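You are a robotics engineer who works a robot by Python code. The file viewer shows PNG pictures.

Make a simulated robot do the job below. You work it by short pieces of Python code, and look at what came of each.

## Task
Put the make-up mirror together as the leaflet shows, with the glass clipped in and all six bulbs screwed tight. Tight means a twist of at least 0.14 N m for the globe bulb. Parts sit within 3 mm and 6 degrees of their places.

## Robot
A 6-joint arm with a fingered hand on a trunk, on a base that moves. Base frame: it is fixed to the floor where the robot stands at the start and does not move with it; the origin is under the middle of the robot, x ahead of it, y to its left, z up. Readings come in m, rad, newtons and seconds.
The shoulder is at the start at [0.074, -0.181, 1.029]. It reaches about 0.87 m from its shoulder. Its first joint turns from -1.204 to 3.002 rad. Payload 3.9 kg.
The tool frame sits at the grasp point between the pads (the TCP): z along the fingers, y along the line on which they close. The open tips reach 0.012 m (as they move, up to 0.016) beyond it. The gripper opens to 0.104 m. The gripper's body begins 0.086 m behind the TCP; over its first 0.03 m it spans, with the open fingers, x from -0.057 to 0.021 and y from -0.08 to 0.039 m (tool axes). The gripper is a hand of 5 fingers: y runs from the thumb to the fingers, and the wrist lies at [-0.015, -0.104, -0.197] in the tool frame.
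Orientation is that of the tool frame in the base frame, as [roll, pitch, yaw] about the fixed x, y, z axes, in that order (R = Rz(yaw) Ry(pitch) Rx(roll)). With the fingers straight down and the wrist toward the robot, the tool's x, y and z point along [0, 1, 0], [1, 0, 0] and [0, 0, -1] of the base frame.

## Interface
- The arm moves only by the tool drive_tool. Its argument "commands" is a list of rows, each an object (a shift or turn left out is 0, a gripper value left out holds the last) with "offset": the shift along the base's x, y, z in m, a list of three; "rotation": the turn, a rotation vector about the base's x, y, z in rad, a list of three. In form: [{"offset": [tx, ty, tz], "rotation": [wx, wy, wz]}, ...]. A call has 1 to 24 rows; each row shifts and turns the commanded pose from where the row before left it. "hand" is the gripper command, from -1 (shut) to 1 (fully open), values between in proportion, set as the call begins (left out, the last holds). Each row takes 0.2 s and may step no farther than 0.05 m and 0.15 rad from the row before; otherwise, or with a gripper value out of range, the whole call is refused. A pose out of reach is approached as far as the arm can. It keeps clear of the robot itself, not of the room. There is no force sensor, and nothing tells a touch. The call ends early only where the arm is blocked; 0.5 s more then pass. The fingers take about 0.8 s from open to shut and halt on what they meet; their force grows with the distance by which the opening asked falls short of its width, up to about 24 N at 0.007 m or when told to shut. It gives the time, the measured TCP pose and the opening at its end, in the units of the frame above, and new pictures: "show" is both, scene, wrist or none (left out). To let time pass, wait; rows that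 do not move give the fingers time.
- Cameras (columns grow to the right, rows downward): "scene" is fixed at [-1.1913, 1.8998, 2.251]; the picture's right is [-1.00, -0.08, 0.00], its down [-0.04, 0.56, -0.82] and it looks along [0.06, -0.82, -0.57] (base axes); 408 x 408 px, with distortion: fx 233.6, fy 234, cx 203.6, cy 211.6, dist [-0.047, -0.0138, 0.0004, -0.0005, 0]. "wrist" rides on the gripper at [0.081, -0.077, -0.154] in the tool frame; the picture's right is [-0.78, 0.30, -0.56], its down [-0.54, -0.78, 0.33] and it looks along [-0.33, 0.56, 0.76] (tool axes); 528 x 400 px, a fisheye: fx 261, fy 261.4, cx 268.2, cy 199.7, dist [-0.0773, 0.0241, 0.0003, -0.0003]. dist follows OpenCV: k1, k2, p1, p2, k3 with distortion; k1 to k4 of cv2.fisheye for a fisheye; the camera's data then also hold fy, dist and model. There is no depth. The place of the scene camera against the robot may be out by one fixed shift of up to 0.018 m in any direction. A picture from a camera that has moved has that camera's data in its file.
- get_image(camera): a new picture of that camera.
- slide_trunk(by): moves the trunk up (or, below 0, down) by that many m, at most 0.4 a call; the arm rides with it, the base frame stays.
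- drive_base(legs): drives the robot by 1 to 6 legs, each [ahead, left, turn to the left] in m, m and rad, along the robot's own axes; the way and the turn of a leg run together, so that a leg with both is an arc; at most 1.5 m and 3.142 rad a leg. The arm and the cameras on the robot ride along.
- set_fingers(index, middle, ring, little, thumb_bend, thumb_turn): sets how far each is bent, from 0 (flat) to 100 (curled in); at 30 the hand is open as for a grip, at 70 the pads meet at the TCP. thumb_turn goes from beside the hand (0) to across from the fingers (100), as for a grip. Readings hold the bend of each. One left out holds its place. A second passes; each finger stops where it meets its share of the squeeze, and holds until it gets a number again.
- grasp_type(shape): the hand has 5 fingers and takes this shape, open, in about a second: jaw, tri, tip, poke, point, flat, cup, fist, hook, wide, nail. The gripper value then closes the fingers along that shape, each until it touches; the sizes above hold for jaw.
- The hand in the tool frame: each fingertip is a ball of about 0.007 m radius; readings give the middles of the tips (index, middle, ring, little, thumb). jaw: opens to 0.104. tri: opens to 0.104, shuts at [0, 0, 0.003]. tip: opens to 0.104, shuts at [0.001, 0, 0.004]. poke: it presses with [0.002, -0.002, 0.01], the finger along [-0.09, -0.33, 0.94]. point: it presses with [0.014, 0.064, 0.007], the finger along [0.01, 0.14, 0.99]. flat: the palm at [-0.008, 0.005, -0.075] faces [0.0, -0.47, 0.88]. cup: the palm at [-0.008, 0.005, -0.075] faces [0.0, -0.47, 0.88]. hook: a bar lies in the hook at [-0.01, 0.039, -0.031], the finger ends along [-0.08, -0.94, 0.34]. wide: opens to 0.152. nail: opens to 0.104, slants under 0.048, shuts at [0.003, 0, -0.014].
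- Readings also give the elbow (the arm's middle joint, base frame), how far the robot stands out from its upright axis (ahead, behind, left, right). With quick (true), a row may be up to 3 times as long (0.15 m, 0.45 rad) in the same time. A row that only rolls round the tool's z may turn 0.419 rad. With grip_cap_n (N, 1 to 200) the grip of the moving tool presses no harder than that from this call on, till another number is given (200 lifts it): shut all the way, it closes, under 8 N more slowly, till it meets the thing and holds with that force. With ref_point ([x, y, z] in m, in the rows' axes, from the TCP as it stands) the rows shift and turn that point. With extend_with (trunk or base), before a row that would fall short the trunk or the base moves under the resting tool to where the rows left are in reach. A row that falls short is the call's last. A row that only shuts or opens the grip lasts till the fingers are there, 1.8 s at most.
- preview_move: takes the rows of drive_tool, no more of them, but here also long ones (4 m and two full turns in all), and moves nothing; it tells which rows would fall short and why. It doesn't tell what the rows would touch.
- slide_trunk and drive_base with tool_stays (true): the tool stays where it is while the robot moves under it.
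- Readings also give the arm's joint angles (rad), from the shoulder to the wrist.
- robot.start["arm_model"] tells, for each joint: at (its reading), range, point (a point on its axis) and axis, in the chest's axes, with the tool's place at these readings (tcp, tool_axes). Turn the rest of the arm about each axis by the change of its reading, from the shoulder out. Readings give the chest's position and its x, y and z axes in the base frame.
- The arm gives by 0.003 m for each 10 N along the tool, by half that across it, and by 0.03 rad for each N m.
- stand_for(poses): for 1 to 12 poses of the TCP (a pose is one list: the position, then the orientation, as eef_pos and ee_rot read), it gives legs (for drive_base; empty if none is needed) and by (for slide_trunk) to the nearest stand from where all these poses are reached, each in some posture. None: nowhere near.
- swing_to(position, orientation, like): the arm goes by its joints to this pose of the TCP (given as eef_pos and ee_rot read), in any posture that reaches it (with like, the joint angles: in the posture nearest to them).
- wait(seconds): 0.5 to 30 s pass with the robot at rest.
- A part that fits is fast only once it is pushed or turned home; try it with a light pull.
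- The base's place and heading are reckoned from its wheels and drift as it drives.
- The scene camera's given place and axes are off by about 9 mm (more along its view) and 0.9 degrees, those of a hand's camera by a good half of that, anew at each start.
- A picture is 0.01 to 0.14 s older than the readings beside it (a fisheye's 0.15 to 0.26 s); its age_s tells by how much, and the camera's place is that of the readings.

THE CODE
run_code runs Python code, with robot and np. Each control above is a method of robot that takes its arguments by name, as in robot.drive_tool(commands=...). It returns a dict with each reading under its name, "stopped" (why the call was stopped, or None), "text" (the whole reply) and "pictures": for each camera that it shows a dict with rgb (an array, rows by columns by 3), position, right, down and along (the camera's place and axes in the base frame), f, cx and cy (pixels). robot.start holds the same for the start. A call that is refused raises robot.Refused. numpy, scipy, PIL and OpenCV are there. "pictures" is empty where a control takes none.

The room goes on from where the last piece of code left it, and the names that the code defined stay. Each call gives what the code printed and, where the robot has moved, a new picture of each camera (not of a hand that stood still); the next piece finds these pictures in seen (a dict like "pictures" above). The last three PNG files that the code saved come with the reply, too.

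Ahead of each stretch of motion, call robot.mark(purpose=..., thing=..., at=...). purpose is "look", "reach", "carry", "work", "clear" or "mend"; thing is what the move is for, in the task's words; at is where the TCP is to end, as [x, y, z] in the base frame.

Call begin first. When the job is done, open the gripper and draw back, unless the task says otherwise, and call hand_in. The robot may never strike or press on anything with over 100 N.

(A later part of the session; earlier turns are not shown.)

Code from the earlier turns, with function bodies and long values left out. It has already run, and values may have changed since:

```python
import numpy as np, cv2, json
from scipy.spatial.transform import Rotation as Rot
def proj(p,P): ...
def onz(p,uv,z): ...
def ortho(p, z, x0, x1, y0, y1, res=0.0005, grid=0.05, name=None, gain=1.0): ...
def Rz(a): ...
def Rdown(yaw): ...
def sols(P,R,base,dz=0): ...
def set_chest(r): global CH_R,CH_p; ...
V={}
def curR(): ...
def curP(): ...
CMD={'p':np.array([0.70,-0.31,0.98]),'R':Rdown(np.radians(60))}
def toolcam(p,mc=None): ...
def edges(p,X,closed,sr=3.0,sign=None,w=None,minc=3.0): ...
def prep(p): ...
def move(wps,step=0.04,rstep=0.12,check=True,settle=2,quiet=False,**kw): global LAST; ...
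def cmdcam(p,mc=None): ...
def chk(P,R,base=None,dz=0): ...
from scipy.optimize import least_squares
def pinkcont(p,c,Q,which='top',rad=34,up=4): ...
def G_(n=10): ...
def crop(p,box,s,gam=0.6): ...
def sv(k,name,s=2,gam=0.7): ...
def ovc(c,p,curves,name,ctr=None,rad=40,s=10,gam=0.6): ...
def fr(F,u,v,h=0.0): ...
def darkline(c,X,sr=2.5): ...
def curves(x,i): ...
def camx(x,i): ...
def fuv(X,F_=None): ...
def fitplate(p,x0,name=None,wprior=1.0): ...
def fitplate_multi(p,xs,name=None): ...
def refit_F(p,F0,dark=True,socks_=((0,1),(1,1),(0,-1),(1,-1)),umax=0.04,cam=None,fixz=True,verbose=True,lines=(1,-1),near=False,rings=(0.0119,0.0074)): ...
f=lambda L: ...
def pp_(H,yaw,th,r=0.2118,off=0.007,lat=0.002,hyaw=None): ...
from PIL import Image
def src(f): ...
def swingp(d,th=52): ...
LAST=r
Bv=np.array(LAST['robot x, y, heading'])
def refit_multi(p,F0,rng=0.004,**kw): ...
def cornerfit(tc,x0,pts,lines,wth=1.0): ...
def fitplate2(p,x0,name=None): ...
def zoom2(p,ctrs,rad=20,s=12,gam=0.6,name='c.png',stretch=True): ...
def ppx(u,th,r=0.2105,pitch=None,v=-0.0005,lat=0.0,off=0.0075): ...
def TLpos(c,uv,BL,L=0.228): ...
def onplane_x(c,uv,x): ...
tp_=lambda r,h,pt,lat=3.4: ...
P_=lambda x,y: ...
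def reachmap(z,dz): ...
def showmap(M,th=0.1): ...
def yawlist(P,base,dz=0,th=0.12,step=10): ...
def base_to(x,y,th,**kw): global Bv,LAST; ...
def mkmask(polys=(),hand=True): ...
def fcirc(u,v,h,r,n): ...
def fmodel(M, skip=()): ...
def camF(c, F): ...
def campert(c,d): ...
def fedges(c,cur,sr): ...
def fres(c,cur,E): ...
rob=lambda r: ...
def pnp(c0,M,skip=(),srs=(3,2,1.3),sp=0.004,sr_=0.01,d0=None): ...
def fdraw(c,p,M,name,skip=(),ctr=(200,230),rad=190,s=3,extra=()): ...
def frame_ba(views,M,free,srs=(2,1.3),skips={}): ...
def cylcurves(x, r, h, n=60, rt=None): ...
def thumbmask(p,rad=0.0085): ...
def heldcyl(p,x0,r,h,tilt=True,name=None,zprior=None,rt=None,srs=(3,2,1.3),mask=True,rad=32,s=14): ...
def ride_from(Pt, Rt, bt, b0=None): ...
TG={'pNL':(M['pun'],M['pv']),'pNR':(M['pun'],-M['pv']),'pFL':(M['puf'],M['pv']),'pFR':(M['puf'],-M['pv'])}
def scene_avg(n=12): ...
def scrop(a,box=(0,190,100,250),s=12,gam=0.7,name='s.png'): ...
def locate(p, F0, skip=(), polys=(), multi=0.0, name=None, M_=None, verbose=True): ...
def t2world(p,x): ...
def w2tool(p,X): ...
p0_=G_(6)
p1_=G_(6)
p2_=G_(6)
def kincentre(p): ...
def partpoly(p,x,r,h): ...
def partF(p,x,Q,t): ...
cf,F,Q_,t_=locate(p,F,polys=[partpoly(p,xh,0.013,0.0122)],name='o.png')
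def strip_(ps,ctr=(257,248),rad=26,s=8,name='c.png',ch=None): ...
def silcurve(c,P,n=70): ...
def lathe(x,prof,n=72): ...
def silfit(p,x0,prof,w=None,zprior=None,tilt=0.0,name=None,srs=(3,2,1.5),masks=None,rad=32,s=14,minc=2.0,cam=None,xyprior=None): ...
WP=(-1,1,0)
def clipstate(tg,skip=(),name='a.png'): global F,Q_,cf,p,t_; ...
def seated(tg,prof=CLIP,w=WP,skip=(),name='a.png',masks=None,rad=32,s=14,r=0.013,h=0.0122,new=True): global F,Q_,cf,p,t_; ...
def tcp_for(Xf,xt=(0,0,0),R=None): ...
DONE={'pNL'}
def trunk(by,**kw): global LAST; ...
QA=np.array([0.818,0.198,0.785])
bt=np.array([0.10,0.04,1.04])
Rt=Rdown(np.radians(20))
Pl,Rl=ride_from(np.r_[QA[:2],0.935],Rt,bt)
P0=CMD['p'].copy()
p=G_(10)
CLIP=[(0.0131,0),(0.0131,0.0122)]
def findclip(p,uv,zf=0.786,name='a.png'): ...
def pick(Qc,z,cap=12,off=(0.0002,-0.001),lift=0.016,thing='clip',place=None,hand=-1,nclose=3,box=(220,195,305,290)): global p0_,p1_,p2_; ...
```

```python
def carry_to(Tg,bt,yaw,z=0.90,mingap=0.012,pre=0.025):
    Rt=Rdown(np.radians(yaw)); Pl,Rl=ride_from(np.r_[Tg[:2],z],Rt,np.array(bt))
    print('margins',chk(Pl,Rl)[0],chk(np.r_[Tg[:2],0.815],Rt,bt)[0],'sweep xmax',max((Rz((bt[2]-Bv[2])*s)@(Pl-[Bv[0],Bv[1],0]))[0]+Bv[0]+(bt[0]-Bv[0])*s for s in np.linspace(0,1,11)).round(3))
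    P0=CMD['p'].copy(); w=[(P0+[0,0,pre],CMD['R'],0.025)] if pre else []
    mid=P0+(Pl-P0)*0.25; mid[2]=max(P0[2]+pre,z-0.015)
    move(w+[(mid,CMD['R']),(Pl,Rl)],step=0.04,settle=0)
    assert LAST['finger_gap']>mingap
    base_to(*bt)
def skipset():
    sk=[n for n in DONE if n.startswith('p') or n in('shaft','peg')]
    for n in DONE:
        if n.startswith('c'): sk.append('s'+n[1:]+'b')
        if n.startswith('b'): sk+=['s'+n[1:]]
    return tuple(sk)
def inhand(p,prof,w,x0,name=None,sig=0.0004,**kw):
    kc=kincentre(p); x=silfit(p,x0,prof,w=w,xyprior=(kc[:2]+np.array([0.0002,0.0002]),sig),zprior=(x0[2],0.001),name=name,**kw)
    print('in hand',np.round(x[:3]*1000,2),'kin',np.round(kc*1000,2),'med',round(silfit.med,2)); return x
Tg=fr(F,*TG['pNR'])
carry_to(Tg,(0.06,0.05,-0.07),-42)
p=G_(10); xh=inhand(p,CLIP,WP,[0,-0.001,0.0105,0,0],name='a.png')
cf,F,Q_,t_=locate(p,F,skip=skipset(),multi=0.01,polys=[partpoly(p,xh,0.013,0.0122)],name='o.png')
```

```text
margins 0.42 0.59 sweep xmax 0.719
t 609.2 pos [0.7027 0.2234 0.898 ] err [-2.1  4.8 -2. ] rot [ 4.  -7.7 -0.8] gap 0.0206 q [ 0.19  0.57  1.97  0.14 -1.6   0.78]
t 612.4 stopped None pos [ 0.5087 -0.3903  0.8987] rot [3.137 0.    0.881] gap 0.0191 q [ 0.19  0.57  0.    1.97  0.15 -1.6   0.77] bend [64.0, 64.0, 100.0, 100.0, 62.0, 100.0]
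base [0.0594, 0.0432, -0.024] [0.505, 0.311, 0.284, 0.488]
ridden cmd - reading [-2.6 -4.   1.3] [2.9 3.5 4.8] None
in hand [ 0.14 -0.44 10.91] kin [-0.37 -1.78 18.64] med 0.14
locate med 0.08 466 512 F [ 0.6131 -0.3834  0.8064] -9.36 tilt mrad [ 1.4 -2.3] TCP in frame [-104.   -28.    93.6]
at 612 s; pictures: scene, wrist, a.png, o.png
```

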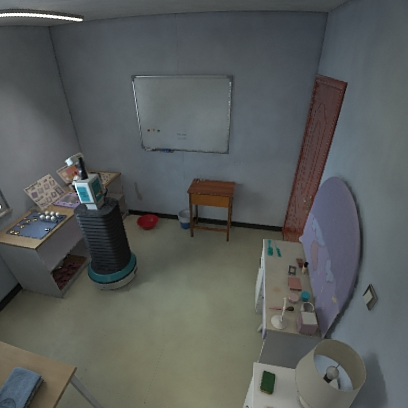

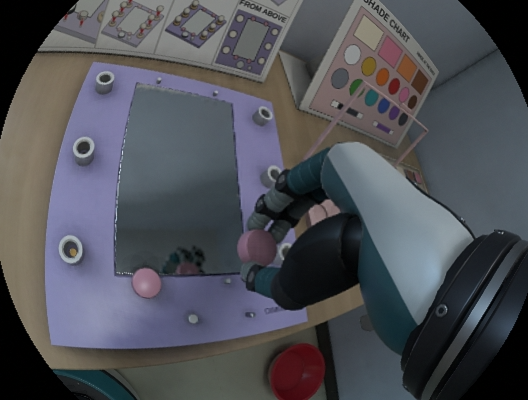

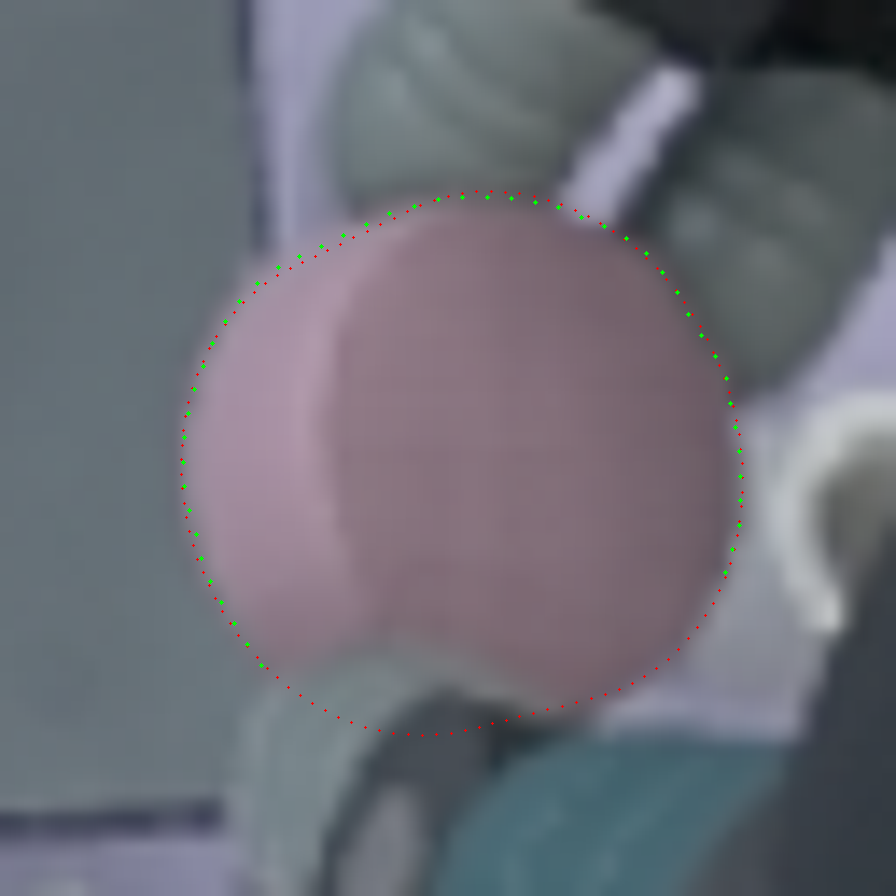

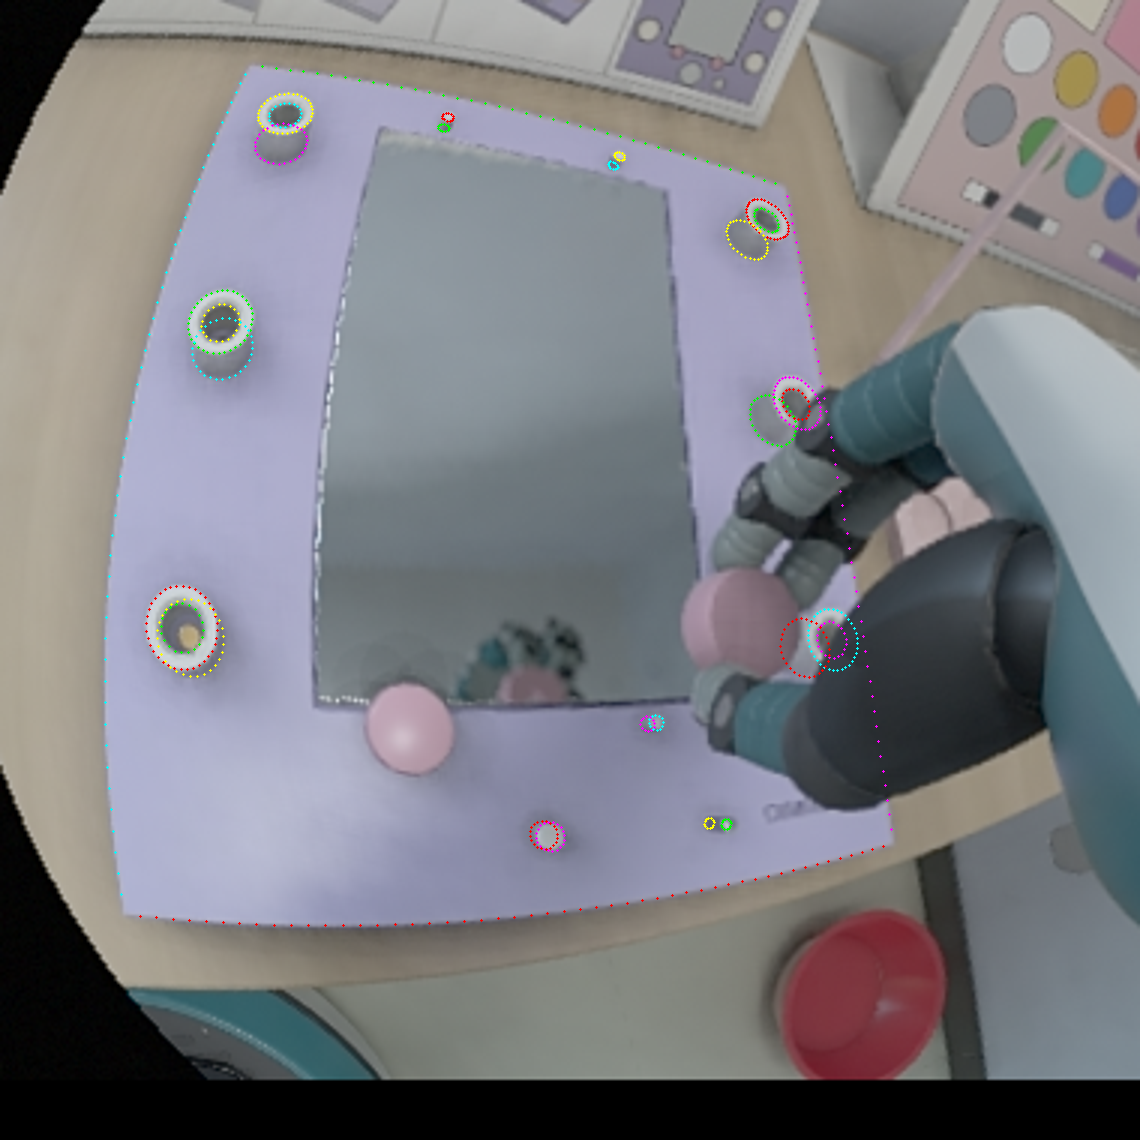

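```python
def clip_full(p,x0,name='a.png',zs=0.001):
    tc=prep(toolcam(p)); tc['mask']=mkmask([thumbmask(p)],hand=False); x=np.array(x0,float); r,h=0.0131,0.0122
    for sr in (3,2,1.5):
        S=silcurve(tc,lathe(x,CLIP)); i,e,n,st=edges(tc,S,True,sr,w=WP,minc=2)
        t,b=cylcurves(x,r,h,rt=0.0128); v=tc['position'][:2]-x[:2]; vis=((t[:,:2]-x[:2])@v)>0.45*r*np.linalg.norm(v)
        i2,e2,n2,st2=edges(tc,t,True,sr,minc=2.5); m=vis[i2]; i2,e2,n2=i2[m],e2[m],n2[m]
        def f(x):
            uv=proj(tc,lathe(x,CLIP)); t,b=cylcurves(x,r,h,rt=0.0128)
            return np.r_[rob(((uv@n.T).max(0)-np.sum(e*n,1))/0.3),rob(np.sum((proj(tc,t[i2])-e2)*n2,1)/0.3),x[3:5]/0.1,(x[2]-x0[2])/zs]
        x=least_squares(f,x,x_scale=[0.001]*3+[0.02]*2).x
    if name: ovc(tc,p,list(cylcurves(x,r,h)),name,rad=32,s=14,gam=0.6)
    print('full',np.round(x[:3]*1000,2),'tilt deg',np.round(np.degrees(x[3:5]),1),len(i2)); return x
for q in (V[267],V[268],p1_,p2_,p): x=clip_full(q,[0,-0.001,0.0105,0,0])
```

```text
full [-0.58 -1.37 10.41] tilt deg [-1.2 -3.4] 15
full [-0.55 -1.38 10.31] tilt deg [ 0.3 -2.9] 11
full [ 0.86 -1.32 10.87] tilt deg [-1.7  0.4] 16
full [ 0.91 -0.2  10.71] tilt deg [-1.9  3.3] 14
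full [ 0.58 -0.13 10.98] tilt deg [-1.5  5. ] 14
at 612 s; pictures: a.png
```

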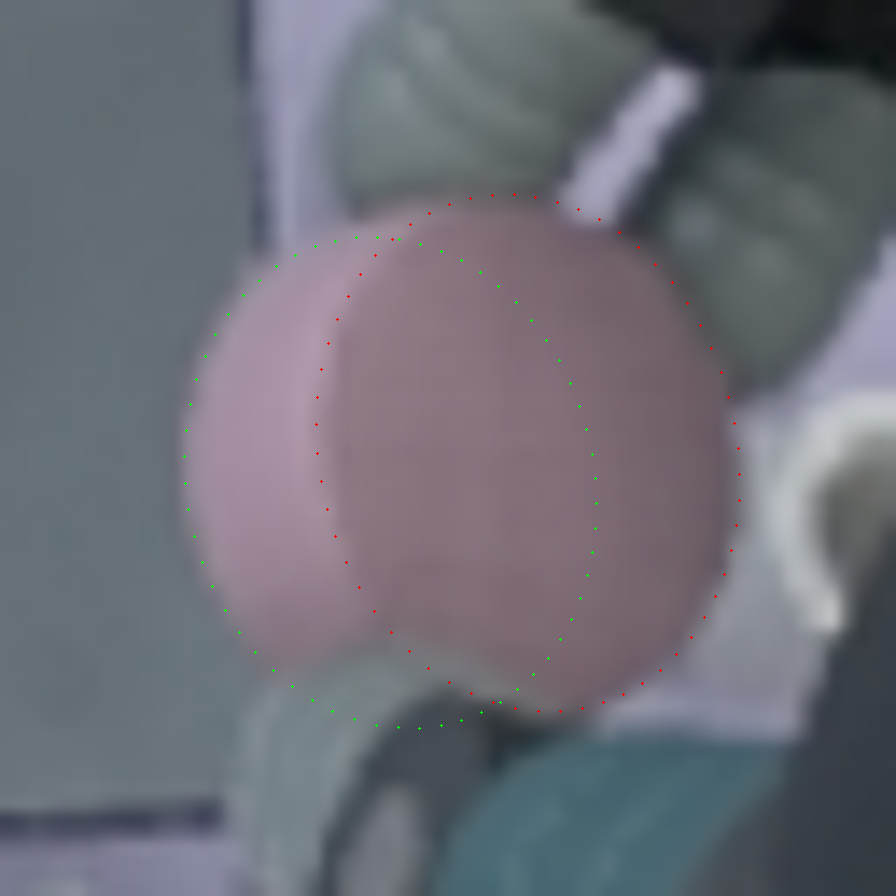

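```python
xh=np.array([0.0004,-0.0004,0.0107,np.radians(-1),np.radians(4)])
def level_R(x,R=None):
    R=CMD['R'] if R is None else R
    a=R@Rot.from_rotvec([x[3],x[4],0]).as_matrix()[:,2]; b=-Q_[:,2]; w=np.cross(a,b); return Rot.from_rotvec(w).as_matrix()@R
BIAS=np.array([-0.0002,0.0004,0])
def hover(tg,xh,h,R=None,above=0.02):
    R=level_R(xh) if R is None else R; T=tcp_for(np.r_[tg,h]+BIAS,xh[:3],R)
    move([(T+[0,0,above],R,0.03),(T,R,0.012)],settle=3)
hover(TG['pNR'],xh,0.011)
p=G_(10); x=clip_full(p,xh); cf,F,Q_,t_=locate(p,F,skip=skipset()+('pNR',),polys=[partpoly(p,xh,0.013,0.0122)])
print(np.round(kincentre(p)*1000,2),np.round((partF(p,x,Q_,t_)-np.r_[TG['pNR'],0])*1000,2),np.round((partF(p,xh,Q_,t_)-np.r_[TG['pNR'],0])*1000,2))
```

```text
t 613.8 pos [ 0.4898 -0.3997  0.8269] err [ 3.6  5.  -1.2] rot [-4.8 -5.7 -6.1] gap 0.0196 q [ 0.09  0.51  1.86  0.04 -1.45  0.74]
full [ 0.86  0.06 10.69] tilt deg [-2.3  6.8] 11
locate med 0.09 469 502 F [ 0.6123 -0.3831  0.8063] -9.37 tilt mrad [ 4.5 -3. ] TCP in frame [-121.1  -41.8   21.7]
[ 0.19 -1.15 18.35] [ 1.23  0.39 11.01] [ 0.6   0.21 11.03]
at 614 s; pictures: scene, wrist, a.png
```

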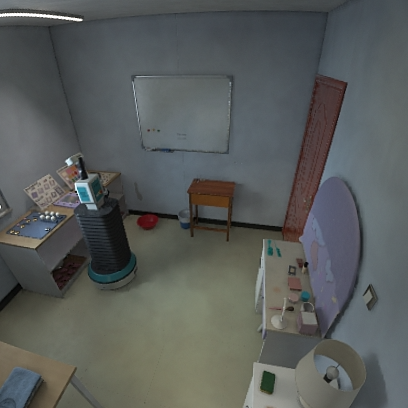

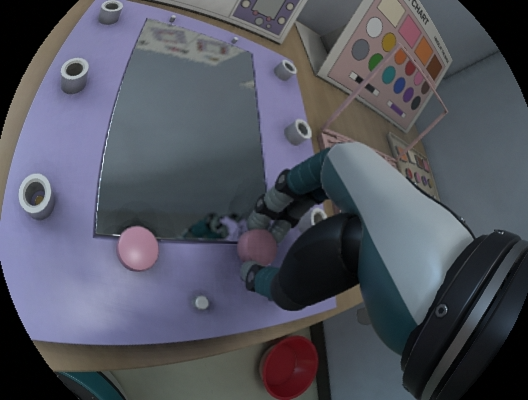

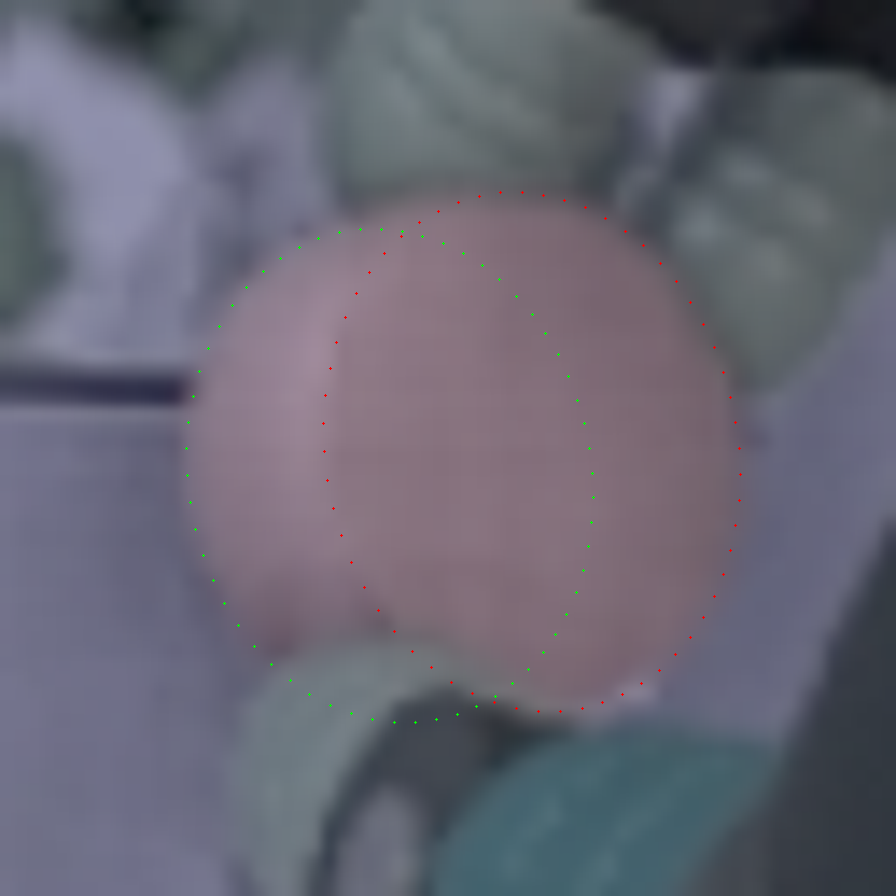

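```python
xh=np.array([0.00075,-0.0001,0.0107,np.radians(-1.5),np.radians(6)])
Rn=level_R(xh); T0=tcp_for(np.r_[TG['pNR'],0]+BIAS,xh[:3],Rn)
move([(T0+[0,0,0.009],Rn,0.003),(T0+[0,0,0.009],Rn),(T0+[0,0,0.002],Rn,0.0025)],settle=3)
z0=F[2]; clipstate(TG['pNR'],skip=skipset()+('pNR',)); print('deflection',(z0-F[2])*1000)
```

```text
t 615.5 pos [ 0.4888 -0.3984  0.8195] err [3.5 5.8 0.4] rot [-4.2 -7.  -3. ] gap 0.0192 q [ 0.1   0.47  1.82 -0.   -1.46  0.71]
locate med 0.14 392 429 F [ 0.6127 -0.3836  0.8062] -9.36 tilt mrad [ 4.3 -2.2] TCP in frame [-122.5  -41.    12.9]
in hand [ 0.21  0.11 10.73] [ 0.27  0.08 10.68] kin [-1.59 -0.69 18.33] part-target [-0.78  0.31  2.17] [-0.76  0.38  2.22]
deflection 0.14429623519207624
at 616 s; pictures: scene, wrist, a.png
```

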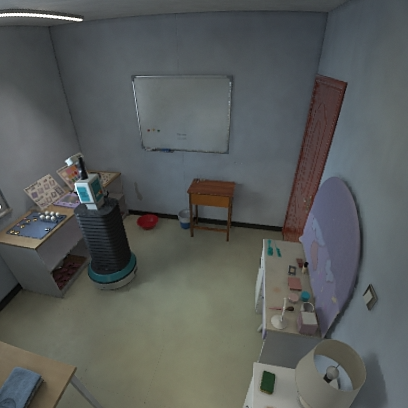

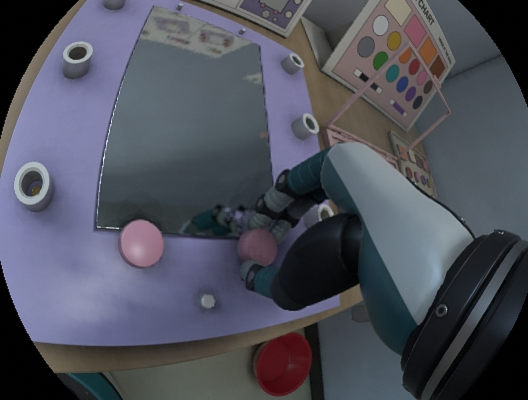

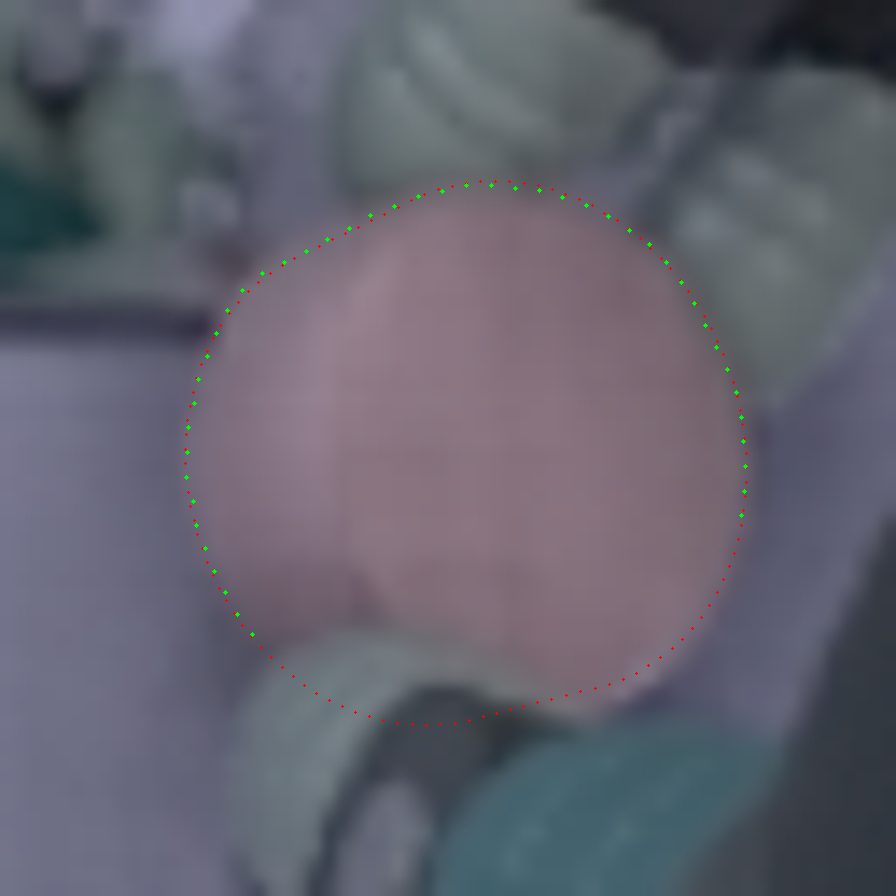

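```python
def yaw_of(R): return np.degrees(np.arctan2(R[1,1],R[0,1]))
def release_up(tg,htop,openv,dn=0.001,clear=0.005,ropen=2):
    Rl=Rdown(np.radians(yaw_of(CMD['R'])))
    move([(CMD['p']-[0,0,dn],None)],settle=0,quiet=True)
    move([],check=False,settle=ropen,hand=openv,grip_cap_n=200,quiet=True)
    Tp=tcp_for(np.r_[tg,htop],(0,0.001,0.0105),Rl)
    move([(Tp+[0,0,clear],Rl,0.01)],settle=2); return Tp
def press(Tp,depth=0.007,closev=-0.95,thing='clip',nclose=3,hold=2):
    robot.mark(purpose='work',thing=thing,at=list(Tp))
    if closev is not None: move([],check=False,settle=nclose,hand=closev,grip_cap_n=12,quiet=True)
    move([(Tp+[0,0,0.0005],None,0.004),(Tp+[0,0,-depth],None,0.0025)],settle=hold)
Tp=release_up(TG['pNR'],0.0122,-0.3)
seated(TG['pNR'],skip=skipset()+('pNR',))
```

```text
t 618.7 pos [ 0.4881 -0.3996  0.8333] err [ 3.6  5.  -0.6] rot [-3.5 -4.3 -2.5] gap 0.0365 q [ 0.03  0.58  1.91  0.12 -1.4   0.83]
locate med 0.09 495 527 F [ 0.6131 -0.3832  0.8058] -9.42 tilt mrad [ 1.6 -1.1] TCP in frame [-123.5  -42.1   28.1]
if down: off [-0.31  0.7   0.01] 0.13  if centred: [-0.03  0.02 -1.09] 0.13
at 619 s; pictures: scene, wrist, a.png
```

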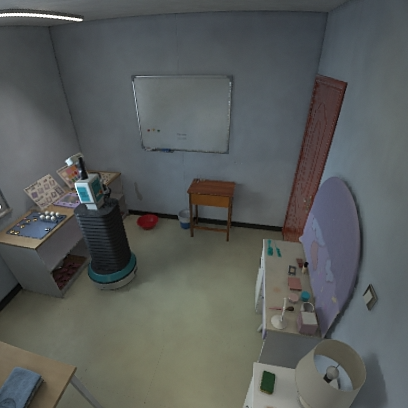

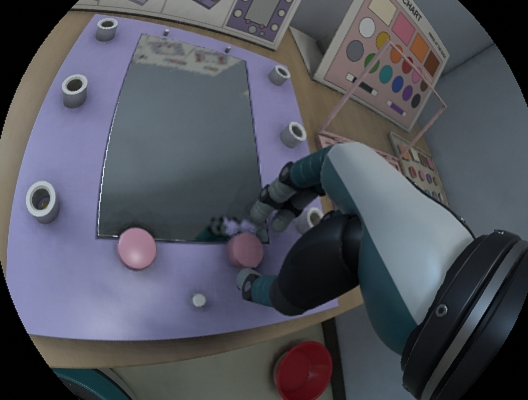

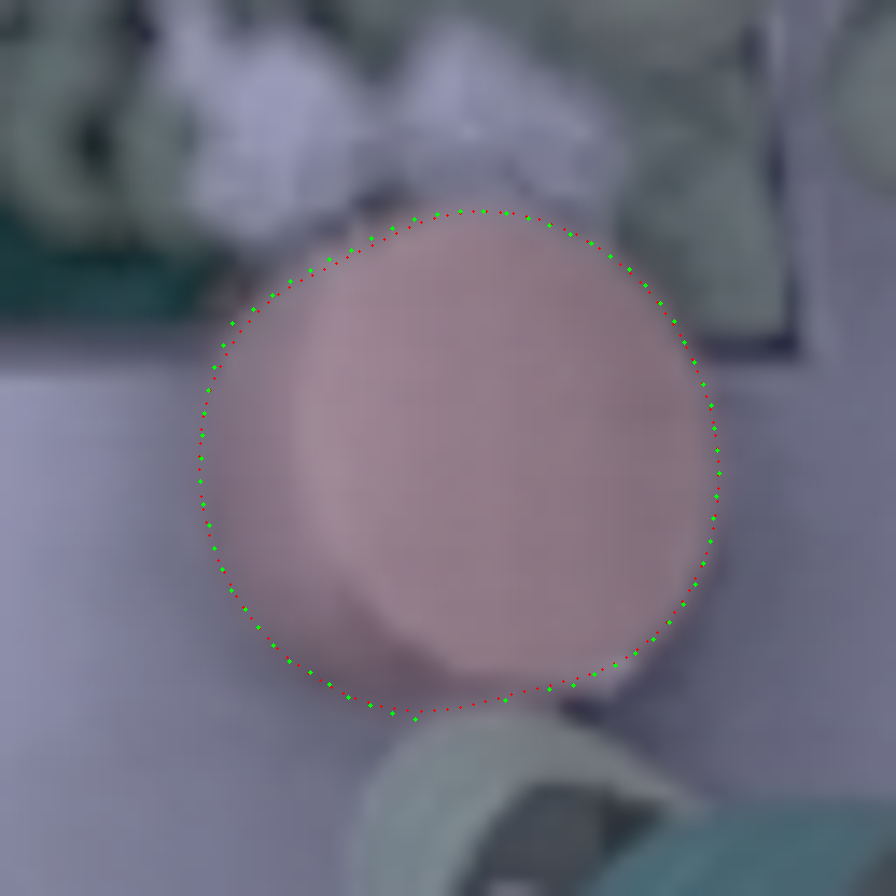

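```python
Tp=tcp_for(np.r_[TG['pNR'],0.0122],(0,0.001,0.0105))
press(Tp); print('reading z - cmd',curP()[2]-CMD['p'][2]); DONE.add('pNR')
def leave_to(Qn,bt,yaw,z=0.90,openv=-0.22,thing='clip',nthing='clip',rmax=None,up=0.02):
    Rt=Rdown(np.radians(yaw)); Pt=np.r_[Qn[:2],z]
    if rmax is not None:
        d=Pt[:2]-np.array(bt[:2]); Pt[:2]=np.array(bt[:2])+d*min(1,rmax/np.linalg.norm(d))
    Pl,Rl=ride_from(Pt,Rt,np.array(bt))
    sw=[Rz((bt[2]-Bv[2])*s)@(Pl-[Bv[0],Bv[1],0])+np.r_[Bv[:2]+(np.array(bt[:2])-Bv[:2])*s,0] for s in np.linspace(0,1,21)]
    print('margins',chk(Pl,Rl)[0],chk(np.r_[Qn[:2],0.796],Rt,bt)[0],'start',np.round(Pl,3),'x max by the leaflet',max(a[0] for a in sw if a[1]<-0.09).round(3))
    robot.mark(purpose='clear',thing=thing,at=list(Pl)); P0=CMD['p'].copy()
    move([(P0+[0,0,up],None,0.01)],settle=0,quiet=True)
    mid=P0+(Pl-P0)*0.3; mid[2]=max(P0[2]+up+0.01,z-0.015)
    move([(mid,None),(Pl,Rl)],step=0.045,settle=0,hand=openv,grip_cap_n=200)
    robot.mark(purpose='reach',thing=nthing,at=[Qn[0],Qn[1],0.797])
    base_to(*bt)
QC=np.array([0.936,0.127]); bt=(0.145,0.13,0.93)
print(yawlist((*QC,0.796),bt))
```

```text
t 622.7 pos [ 0.4886 -0.3988  0.827 ] err [3.7 5.2 5.5] rot [ -8.5 -11.9  -3.5] gap 0.004 q [ 0.03  0.56  1.89  0.1  -1.37  0.82]
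reading z - cmd 0.005527723319565303
[(-40, 0.25), (-30, 0.38), (-20, 0.48), (-10, 0.55), (0, 0.59), (10, 0.62), (20, 0.61), (30, 0.58), (40, 0.51), (50, 0.39), (60, 0.18)]
at 623 s; pictures: scene, wrist
```

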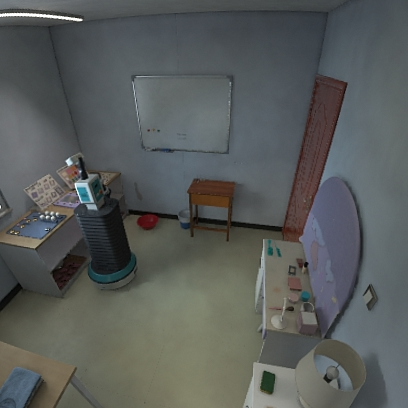

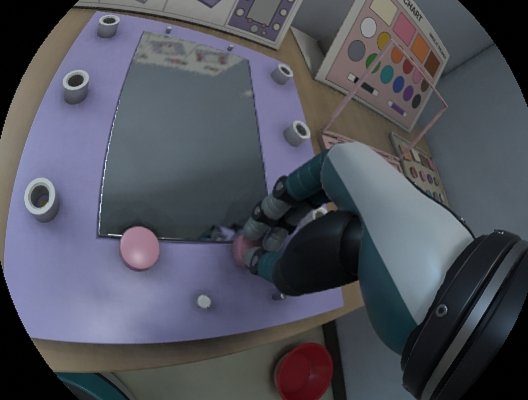

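```python
leave_to(QC,bt,25,rmax=0.68)
move([(np.r_[QC-[0.012,0.0],0.865],None),(np.r_[QC-[0.003,0],0.845],None)],step=0.04,settle=3)
p=G_(10); sv(p['k'],'w.png'); 
def ogc(p,z,box,name='o.png',res=0.0003,gam=0.6,grid=0.02):
    c=dict(cmdcam(p)); c['rgb']=((np.clip(p['rgb']/255.,0,1)**gam)*255).astype(np.float32); return ortho(c,z,*box,res=res,grid=grid,name=name)
ogc(p,0.793,(0.8,1.02,0.02,0.3));
```

```text
margins -1 0.6 start [ 0.451 -0.513  0.9  ] x max by the leaflet 0.771
PREVIEW would fall short: row 3, 4 (row 3: the arm can't take that pose from this posture; short by 0.007 m and 0.017 rad; the last pose is in reach with the trunk moved by 0.05 m; with extend_with the robot looks for a place from which the rows are in reach)
fingertips at the last pose, as now bent (base frame): [[0.466, -0.504, 0.896], [0.458, -0.52, 0.894], [0.436, -0.526, 0.954], [0.429, -0.535, 0.961], [0.447, -0.503, 0.896]]
Traceback (most recent call last):
  File "code406", line 1, in <module>
    leave_to(QC,bt,25,rmax=0.68)
    ~~~~~~~~^^^^^^^^^^^^^^^^^^^^
  File "code405", line 13, in leave_to
    move([(mid,None),(Pl,Rl)],step=0.045,settle=0,hand=openv,grip_cap_n=200)
    ~~~~^^^^^^^^^^^^^^^^^^^^^^^^^^^^^^^^^^^^^^^^^^^^^^^^^^^^^^^^^^^^^^^^^^^^
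  File "code34", line 8, in move
    print('PREVIEW',t); raise RuntimeError('preview')
                        ^^^^^^^^^^^^^^^^^^^^^^^^^^^^^
RuntimeError: preview
at 624 s; pictures: scene, wrist
```

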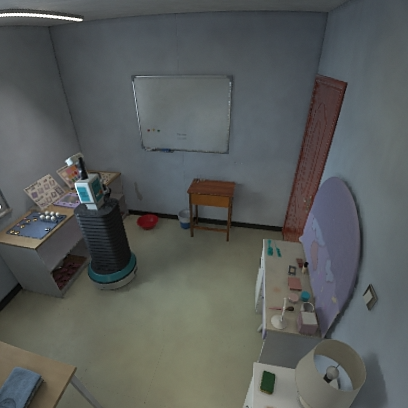

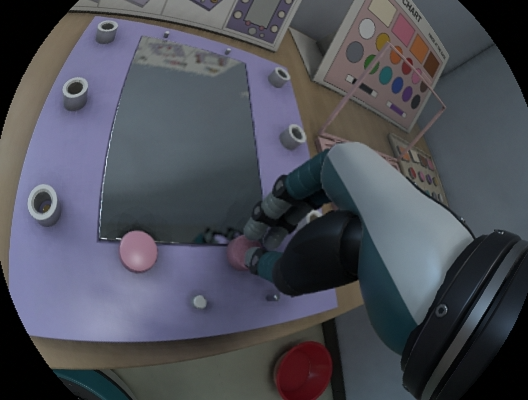

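```python
for P in [(0.405,-0.547,0.9),(0.45,-0.51,0.9),(0.48,-0.48,0.9),(0.45,-0.56,0.9),(0.43,-0.58,0.88),(0.405,-0.547,0.87)]:
    print(P,yawlist(P,(0,0,0),step=10,th=0.0))
print([np.round(q,2) for q,e in sols([0.405,-0.547,0.9],Rdown(np.radians(-28)),(0,0,0))],[np.round(q,2) for q,e in sols([0.43,-0.53,0.88],Rdown(np.radians(-28)),(0,0,0))])
```

```text
(0.405, -0.547, 0.9) [(-100, 0.06), (-90, 0.14), (-80, 0.25), (-70, 0.39), (-60, 0.34), (40, 0.11), (50, 0.24), (60, 0.34), (70, 0.23), (80, 0.07)]
(0.45, -0.51, 0.9) [(-110, 0.01), (-100, 0.07), (-90, 0.14), (-80, 0.21), (-70, 0.29), (-60, 0.39), (-50, 0.5), (-40, 0.53), (-30, 0.41), (-20, 0.29), (-10, 0.19), (0, 0.14), (10, 0.16), (20, 0.21), (30, 0.28), (40, 0.36), (50, 0.43), (60, 0.35), (70, 0.19), (80, 0.06)]
(0.48, -0.48, 0.9) [(-110, 0.03), (-100, 0.09), (-90, 0.15), (-80, 0.21), (-70, 0.28), (-60, 0.35), (-50, 0.43), (-40, 0.52), (-30, 0.63), (-20, 0.58), (-10, 0.51), (0, 0.46), (10, 0.43), (20, 0.43), (30, 0.46), (40, 0.5), (50, 0.47), (60, 0.32), (70, 0.18), (80, 0.07)]
(0.45, -0.56, 0.9) [(-130, 0.02), (-120, 0.06), (-110, 0.11), (-100, 0.16), (-90, 0.23), (-80, 0.3), (-70, 0.39), (-60, 0.5), (-50, 0.52), (-40, 0.42), (-30, 0.31), (-20, 0.22), (-10, 0.17), (0, 0.17), (10, 0.21), (20, 0.27), (30, 0.34), (40, 0.41), (50, 0.4), (60, 0.25)]
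(0.43, -0.58, 0.88) [(-150, 0.02), (-140, 0.03), (-130, 0.05), (-120, 0.1), (-110, 0.15), (-100, 0.21), (-90, 0.29), (-80, 0.38), (-70, 0.48), (-60, 0.53), (-50, 0.42), (-40, 0.3), (-30, 0.18), (-20, 0.06), (-10, 0.01), (0, 0.07), (10, 0.14), (20, 0.22), (30, 0.31), (40, 0.38), (50, 0.42), (60, 0.22)]
(0.405, -0.547, 0.87) [(-110, 0.06), (-100, 0.13), (-90, 0.21), (-80, 0.32), (-70, 0.44), (-60, 0.47), (-50, 0.3), (30, 0.08), (40, 0.21), (50, 0.31), (60, 0.4), (70, 0.25), (80, 0.1)]
[] [array([-0.15,  1.4 ,  0.  ,  1.51, -2.09,  0.8 , -2.53]), array([-0.24,  1.24,  0.  ,  1.84,  0.65, -0.95,  0.96]), array([-0.65,  1.89,  0.  ,  1.49, -1.88,  0.38, -2.17])]
at 624 s; pictures: none, as the robot has not moved
```

```python
bt=(0.145,0.13,0.83)
print(yawlist((*QC,0.796),bt),yawlist((*QC,0.86),bt))
def leave_to(Qn,bt,yaw,z=0.90,openv=-0.22,thing='clip',nthing='clip',rmax=None,up=0.02):
    Rt=Rdown(np.radians(yaw)); Pt=np.r_[Qn[:2],z]
    if rmax is not None:
        d=Pt[:2]-np.array(bt[:2]); Pt[:2]=np.array(bt[:2])+d*min(1,rmax/np.linalg.norm(d))
    Pl,Rl=ride_from(Pt,Rt,np.array(bt))
    sw=[Rz((bt[2]-Bv[2])*s)@(Pl-[Bv[0],Bv[1],0])+np.r_[Bv[:2]+(np.array(bt[:2])-Bv[:2])*s,0] for s in np.linspace(0,1,21)]
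    m1,m2=chk(Pl,Rl)[0],chk(np.r_[Qn[:2],0.796],Rt,bt)[0]; xm=max(a[0] for a in sw if a[1]<-0.09)
    print('margins',m1,m2,'start',np.round(Pl,3),'x max by the leaflet',xm.round(3)); assert m1>0.1 and m2>0.1 and xm<0.81
    P0=CMD['p'].copy(); mid=P0+(Pl-P0)*0.3; mid[2]=max(P0[2]+up+0.01,z-0.015); w=[(mid,None),(Pl,Rl)]
    robot.mark(purpose='clear',thing=thing,at=list(Pl))
    if up: move([(P0+[0,0,up],None,0.01)],settle=0,quiet=True)
    move(w,step=0.045,settle=0,hand=openv,grip_cap_n=200)
    robot.mark(purpose='reach',thing=nthing,at=[Qn[0],Qn[1],0.797])
    base_to(*bt)
leave_to(QC,bt,20,rmax=0.68,up=0)
move([(np.r_[QC-[0.012,0.0],0.865],None),(np.r_[QC-[0.003,0],0.845],None)],step=0.04,settle=3)
p=G_(10); sv(p['k'],'w.png'); 
def ogc(p,z,box,name='o.png',res=0.0003,gam=0.6,grid=0.02):
    c=dict(cmdcam(p)); c['rgb']=((np.clip(p['rgb']/255.,0,1)**gam)*255).astype(np.float32); return ortho(c,z,*box,res=res,grid=grid,name=name)
ogc(p,0.793,(0.8,1.02,0.02,0.3));
```

```text
[(-30, 0.23), (-20, 0.34), (-10, 0.42), (0, 0.48), (10, 0.5), (20, 0.5), (30, 0.47), (40, 0.39), (50, 0.24)] [(-50, 0.15), (-40, 0.32), (-30, 0.44), (-20, 0.54), (-10, 0.61), (0, 0.66), (10, 0.68), (20, 0.68), (30, 0.65), (40, 0.59), (50, 0.49), (60, 0.33)]
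margins 0.45 0.5 start [ 0.504 -0.471  0.9  ] x max by the leaflet 0.764
t 624.8 pos [ 0.5078 -0.4669  0.8989] err [ 3.6  4.3 -1.1] rot [ 2.5 -7.8 -5.9] gap 0.0393 q [ 0.04  0.98  1.86  0.55 -1.24  0.77]
t 627.6 stopped None pos [0.8256 0.121  0.8984] rot [ 3.134 -0.003  1.891] gap 0.0393 q [ 0.04  0.98  0.    1.86  0.55 -1.24  0.78] bend [55.0, 55.0, 95.0, 96.0, 55.0, 100.0]
base [0.1445, 0.1325, 0.807] [0.515, 0.316, 0.284, 0.568]
ridden cmd - reading [-1.4 -6.8  1.6] [-5.3  6.2  5.9] None
t 629.0 pos [0.9354 0.1344 0.843 ] err [ 2.4  7.4 -2. ] rot [ 4.3 -6.6 -5.9] gap 0.0393 q [ 0.52  0.66  1.18  0.42 -1.1   0.28]
at 629 s; pictures: scene, wrist, w.png, o.png
```

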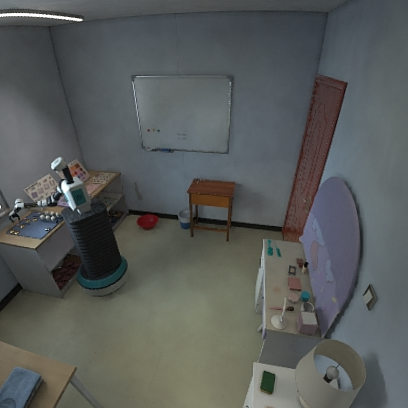

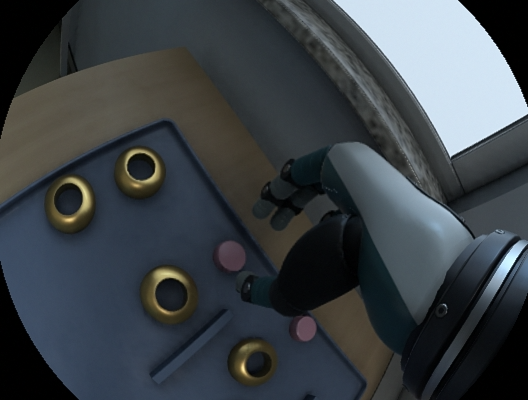

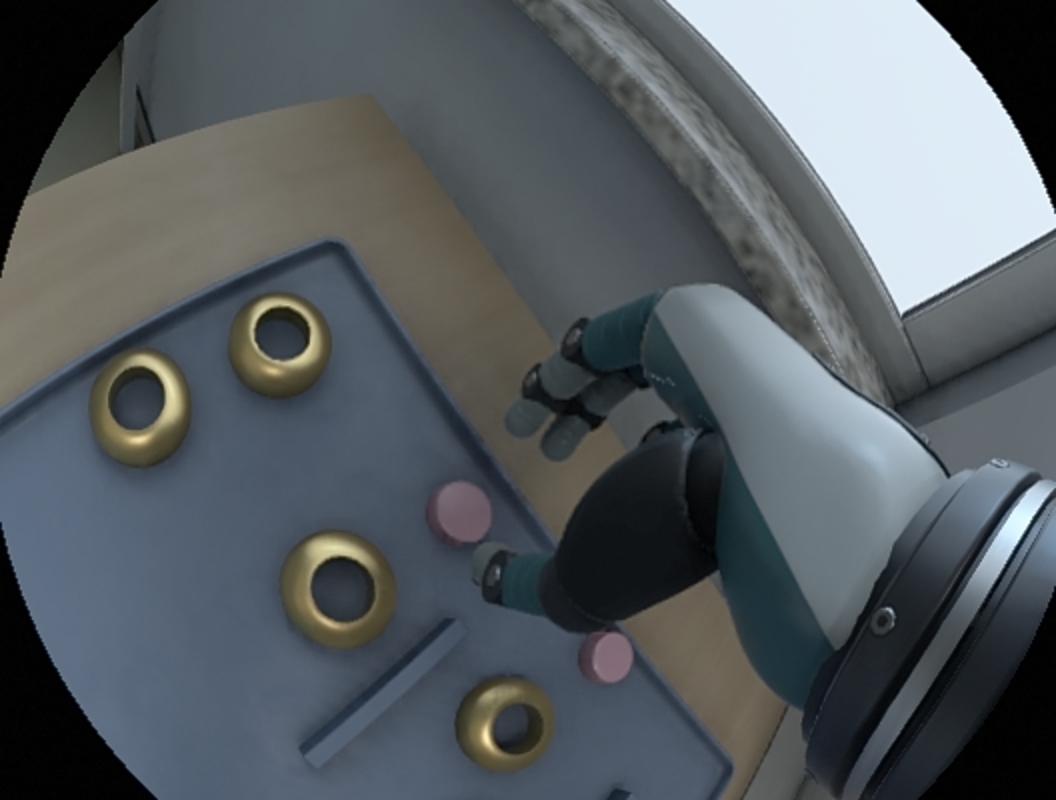

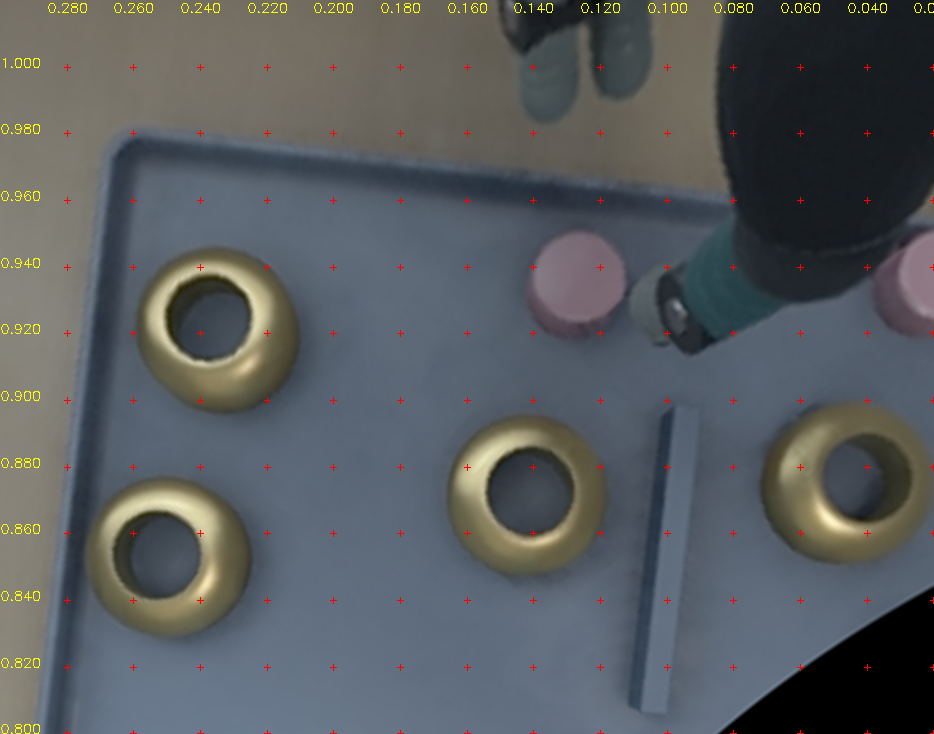

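```python
pC=p
Qc=findclip(p,(229.5,256),zf=0.7878)
R45=Rdown(np.radians(45)); print(chk(np.r_[Qc[:2],0.797],R45))
T=np.r_[(Qc-0.0012*R45[:,1])[:2],0.822]
move([(T,R45)],settle=2,hand=-0.4,rstep=0.14)
p=G_(8); Qc=findclip(p,proj(cmdcam(p),Qc+[0,0,0.0122])[0],zf=0.7878); print(np.round(np.array(LAST['fingertips'])[[0,1,4]]*1000,1).tolist())
```

```text
clip [0.9335 0.1279 0.7878] 0.11 free z [0.9329 0.1282 0.7891]
(np.float64(0.35), array([ 0.65,  0.69,  0.  ,  0.85,  0.84, -1.  , -0.49]))
t 630.3 pos [0.9348 0.1358 0.8196] err [ 2.1  8.7 -2.4] rot [13.9  0.3 -2.2] gap 0.0314 q [ 0.61  0.72  0.98  0.84 -1.05 -0.4 ]
clip [0.9321 0.1274 0.7878] 0.12 free z [0.9319 0.1274 0.7883]
[[8.5, 22.0, 4.3], [-9.9, 22.5, 4.6], [0.3, -24.8, 2.8]]
at 630 s; pictures: scene, wrist, a.png
```

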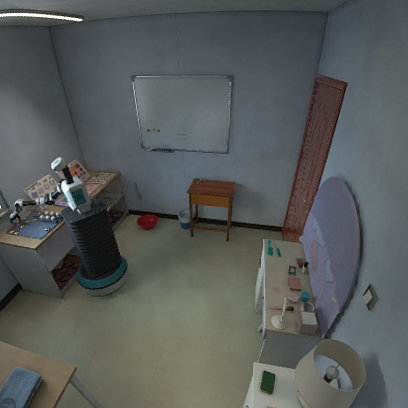

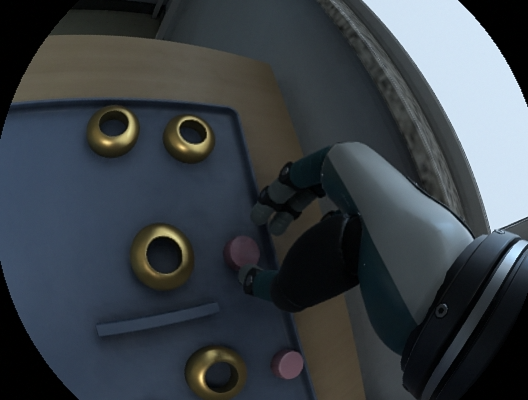

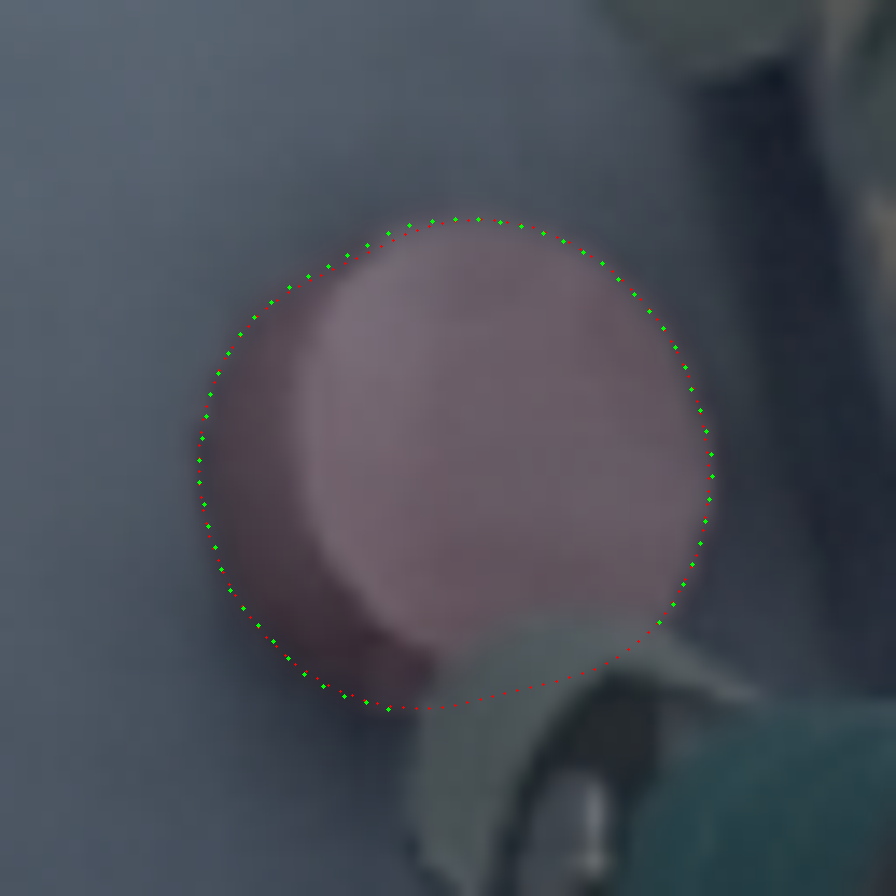

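```python
pC2=p
def pick(Qc,z,cap=12,off=(0.0002,-0.001),lift=0.016,thing='clip',place=None,hand=-1,nclose=3,box=(220,195,305,290)):
    global p0_,p1_,p2_
    Rg=CMD['R'].copy(); T=np.r_[(np.array(Qc)-off[0]*Rg[:,0]-off[1]*Rg[:,1])[:2],z]
    robot.mark(purpose='reach',thing=thing,at=list(T))
    move([(T+[0,0,0.016],Rg,0.02),(T+[0,0,0.004],Rg,0.007),(T,Rg,0.004)],settle=1)
    move([],check=False,settle=nclose,hand=hand,grip_cap_n=cap)
    p1_=G_(4)
    robot.mark(purpose='carry',thing=thing,at=list(place))
    move([(T+[0,0,lift],Rg,0.006)],settle=2)
    p2_=G_(6); print(np.round(np.array(LAST['fingertips'])[[0,1,4]]*1000,1).tolist())
    ims=[np.array(crop(q,box,6,0.6)) for q in (p1_,p2_)]; Image.fromarray(np.hstack(ims)).save('c.png')
pick(Qc,0.7972,off=(-0.0002,0.0005),place=fr(F,*TG['pFL'],0.011))
clip_full(p1_,[0,-0.001,0.0105,0,0]); clip_full(p2_,[0,-0.001,0.0105,0,0]); print(np.round(kincentre(p2_)*1000,2))
```

```text
t 631.8 pos [0.9344 0.1345 0.7971] err [ 2.8  7.4 -0.1] rot [ 9.6 -6.8 -0.2] gap 0.0313 q [ 0.63  0.69  0.89  0.83 -1.   -0.46]
t 633.2 pos [0.9344 0.1354 0.7952] err [ 2.8  8.3 -2. ] rot [ 7.5 -3.3 -1.2] gap 0.0211 q [ 0.64  0.68  0.89  0.83 -1.   -0.46]
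t 634.9 pos [0.9331 0.134  0.8109] err [ 1.5  6.9 -2.3] rot [ 6.1 -0.4 -0.2] gap 0.0209 q [ 0.6   0.71  0.97  0.83 -1.04 -0.41]
[[9.3, 17.7, 4.2], [-8.9, 17.3, 4.2], [-0.4, -18.7, 3.8]]
full [ 0.29  0.17 11.2 ] tilt deg [-1.1  0.8] 14
full [ 0.21 -0.24 10.97] tilt deg [-0.6  0.5] 14
[ 0.57  0.53 19.26]
at 635 s; pictures: scene, wrist, c.png, a.png
```

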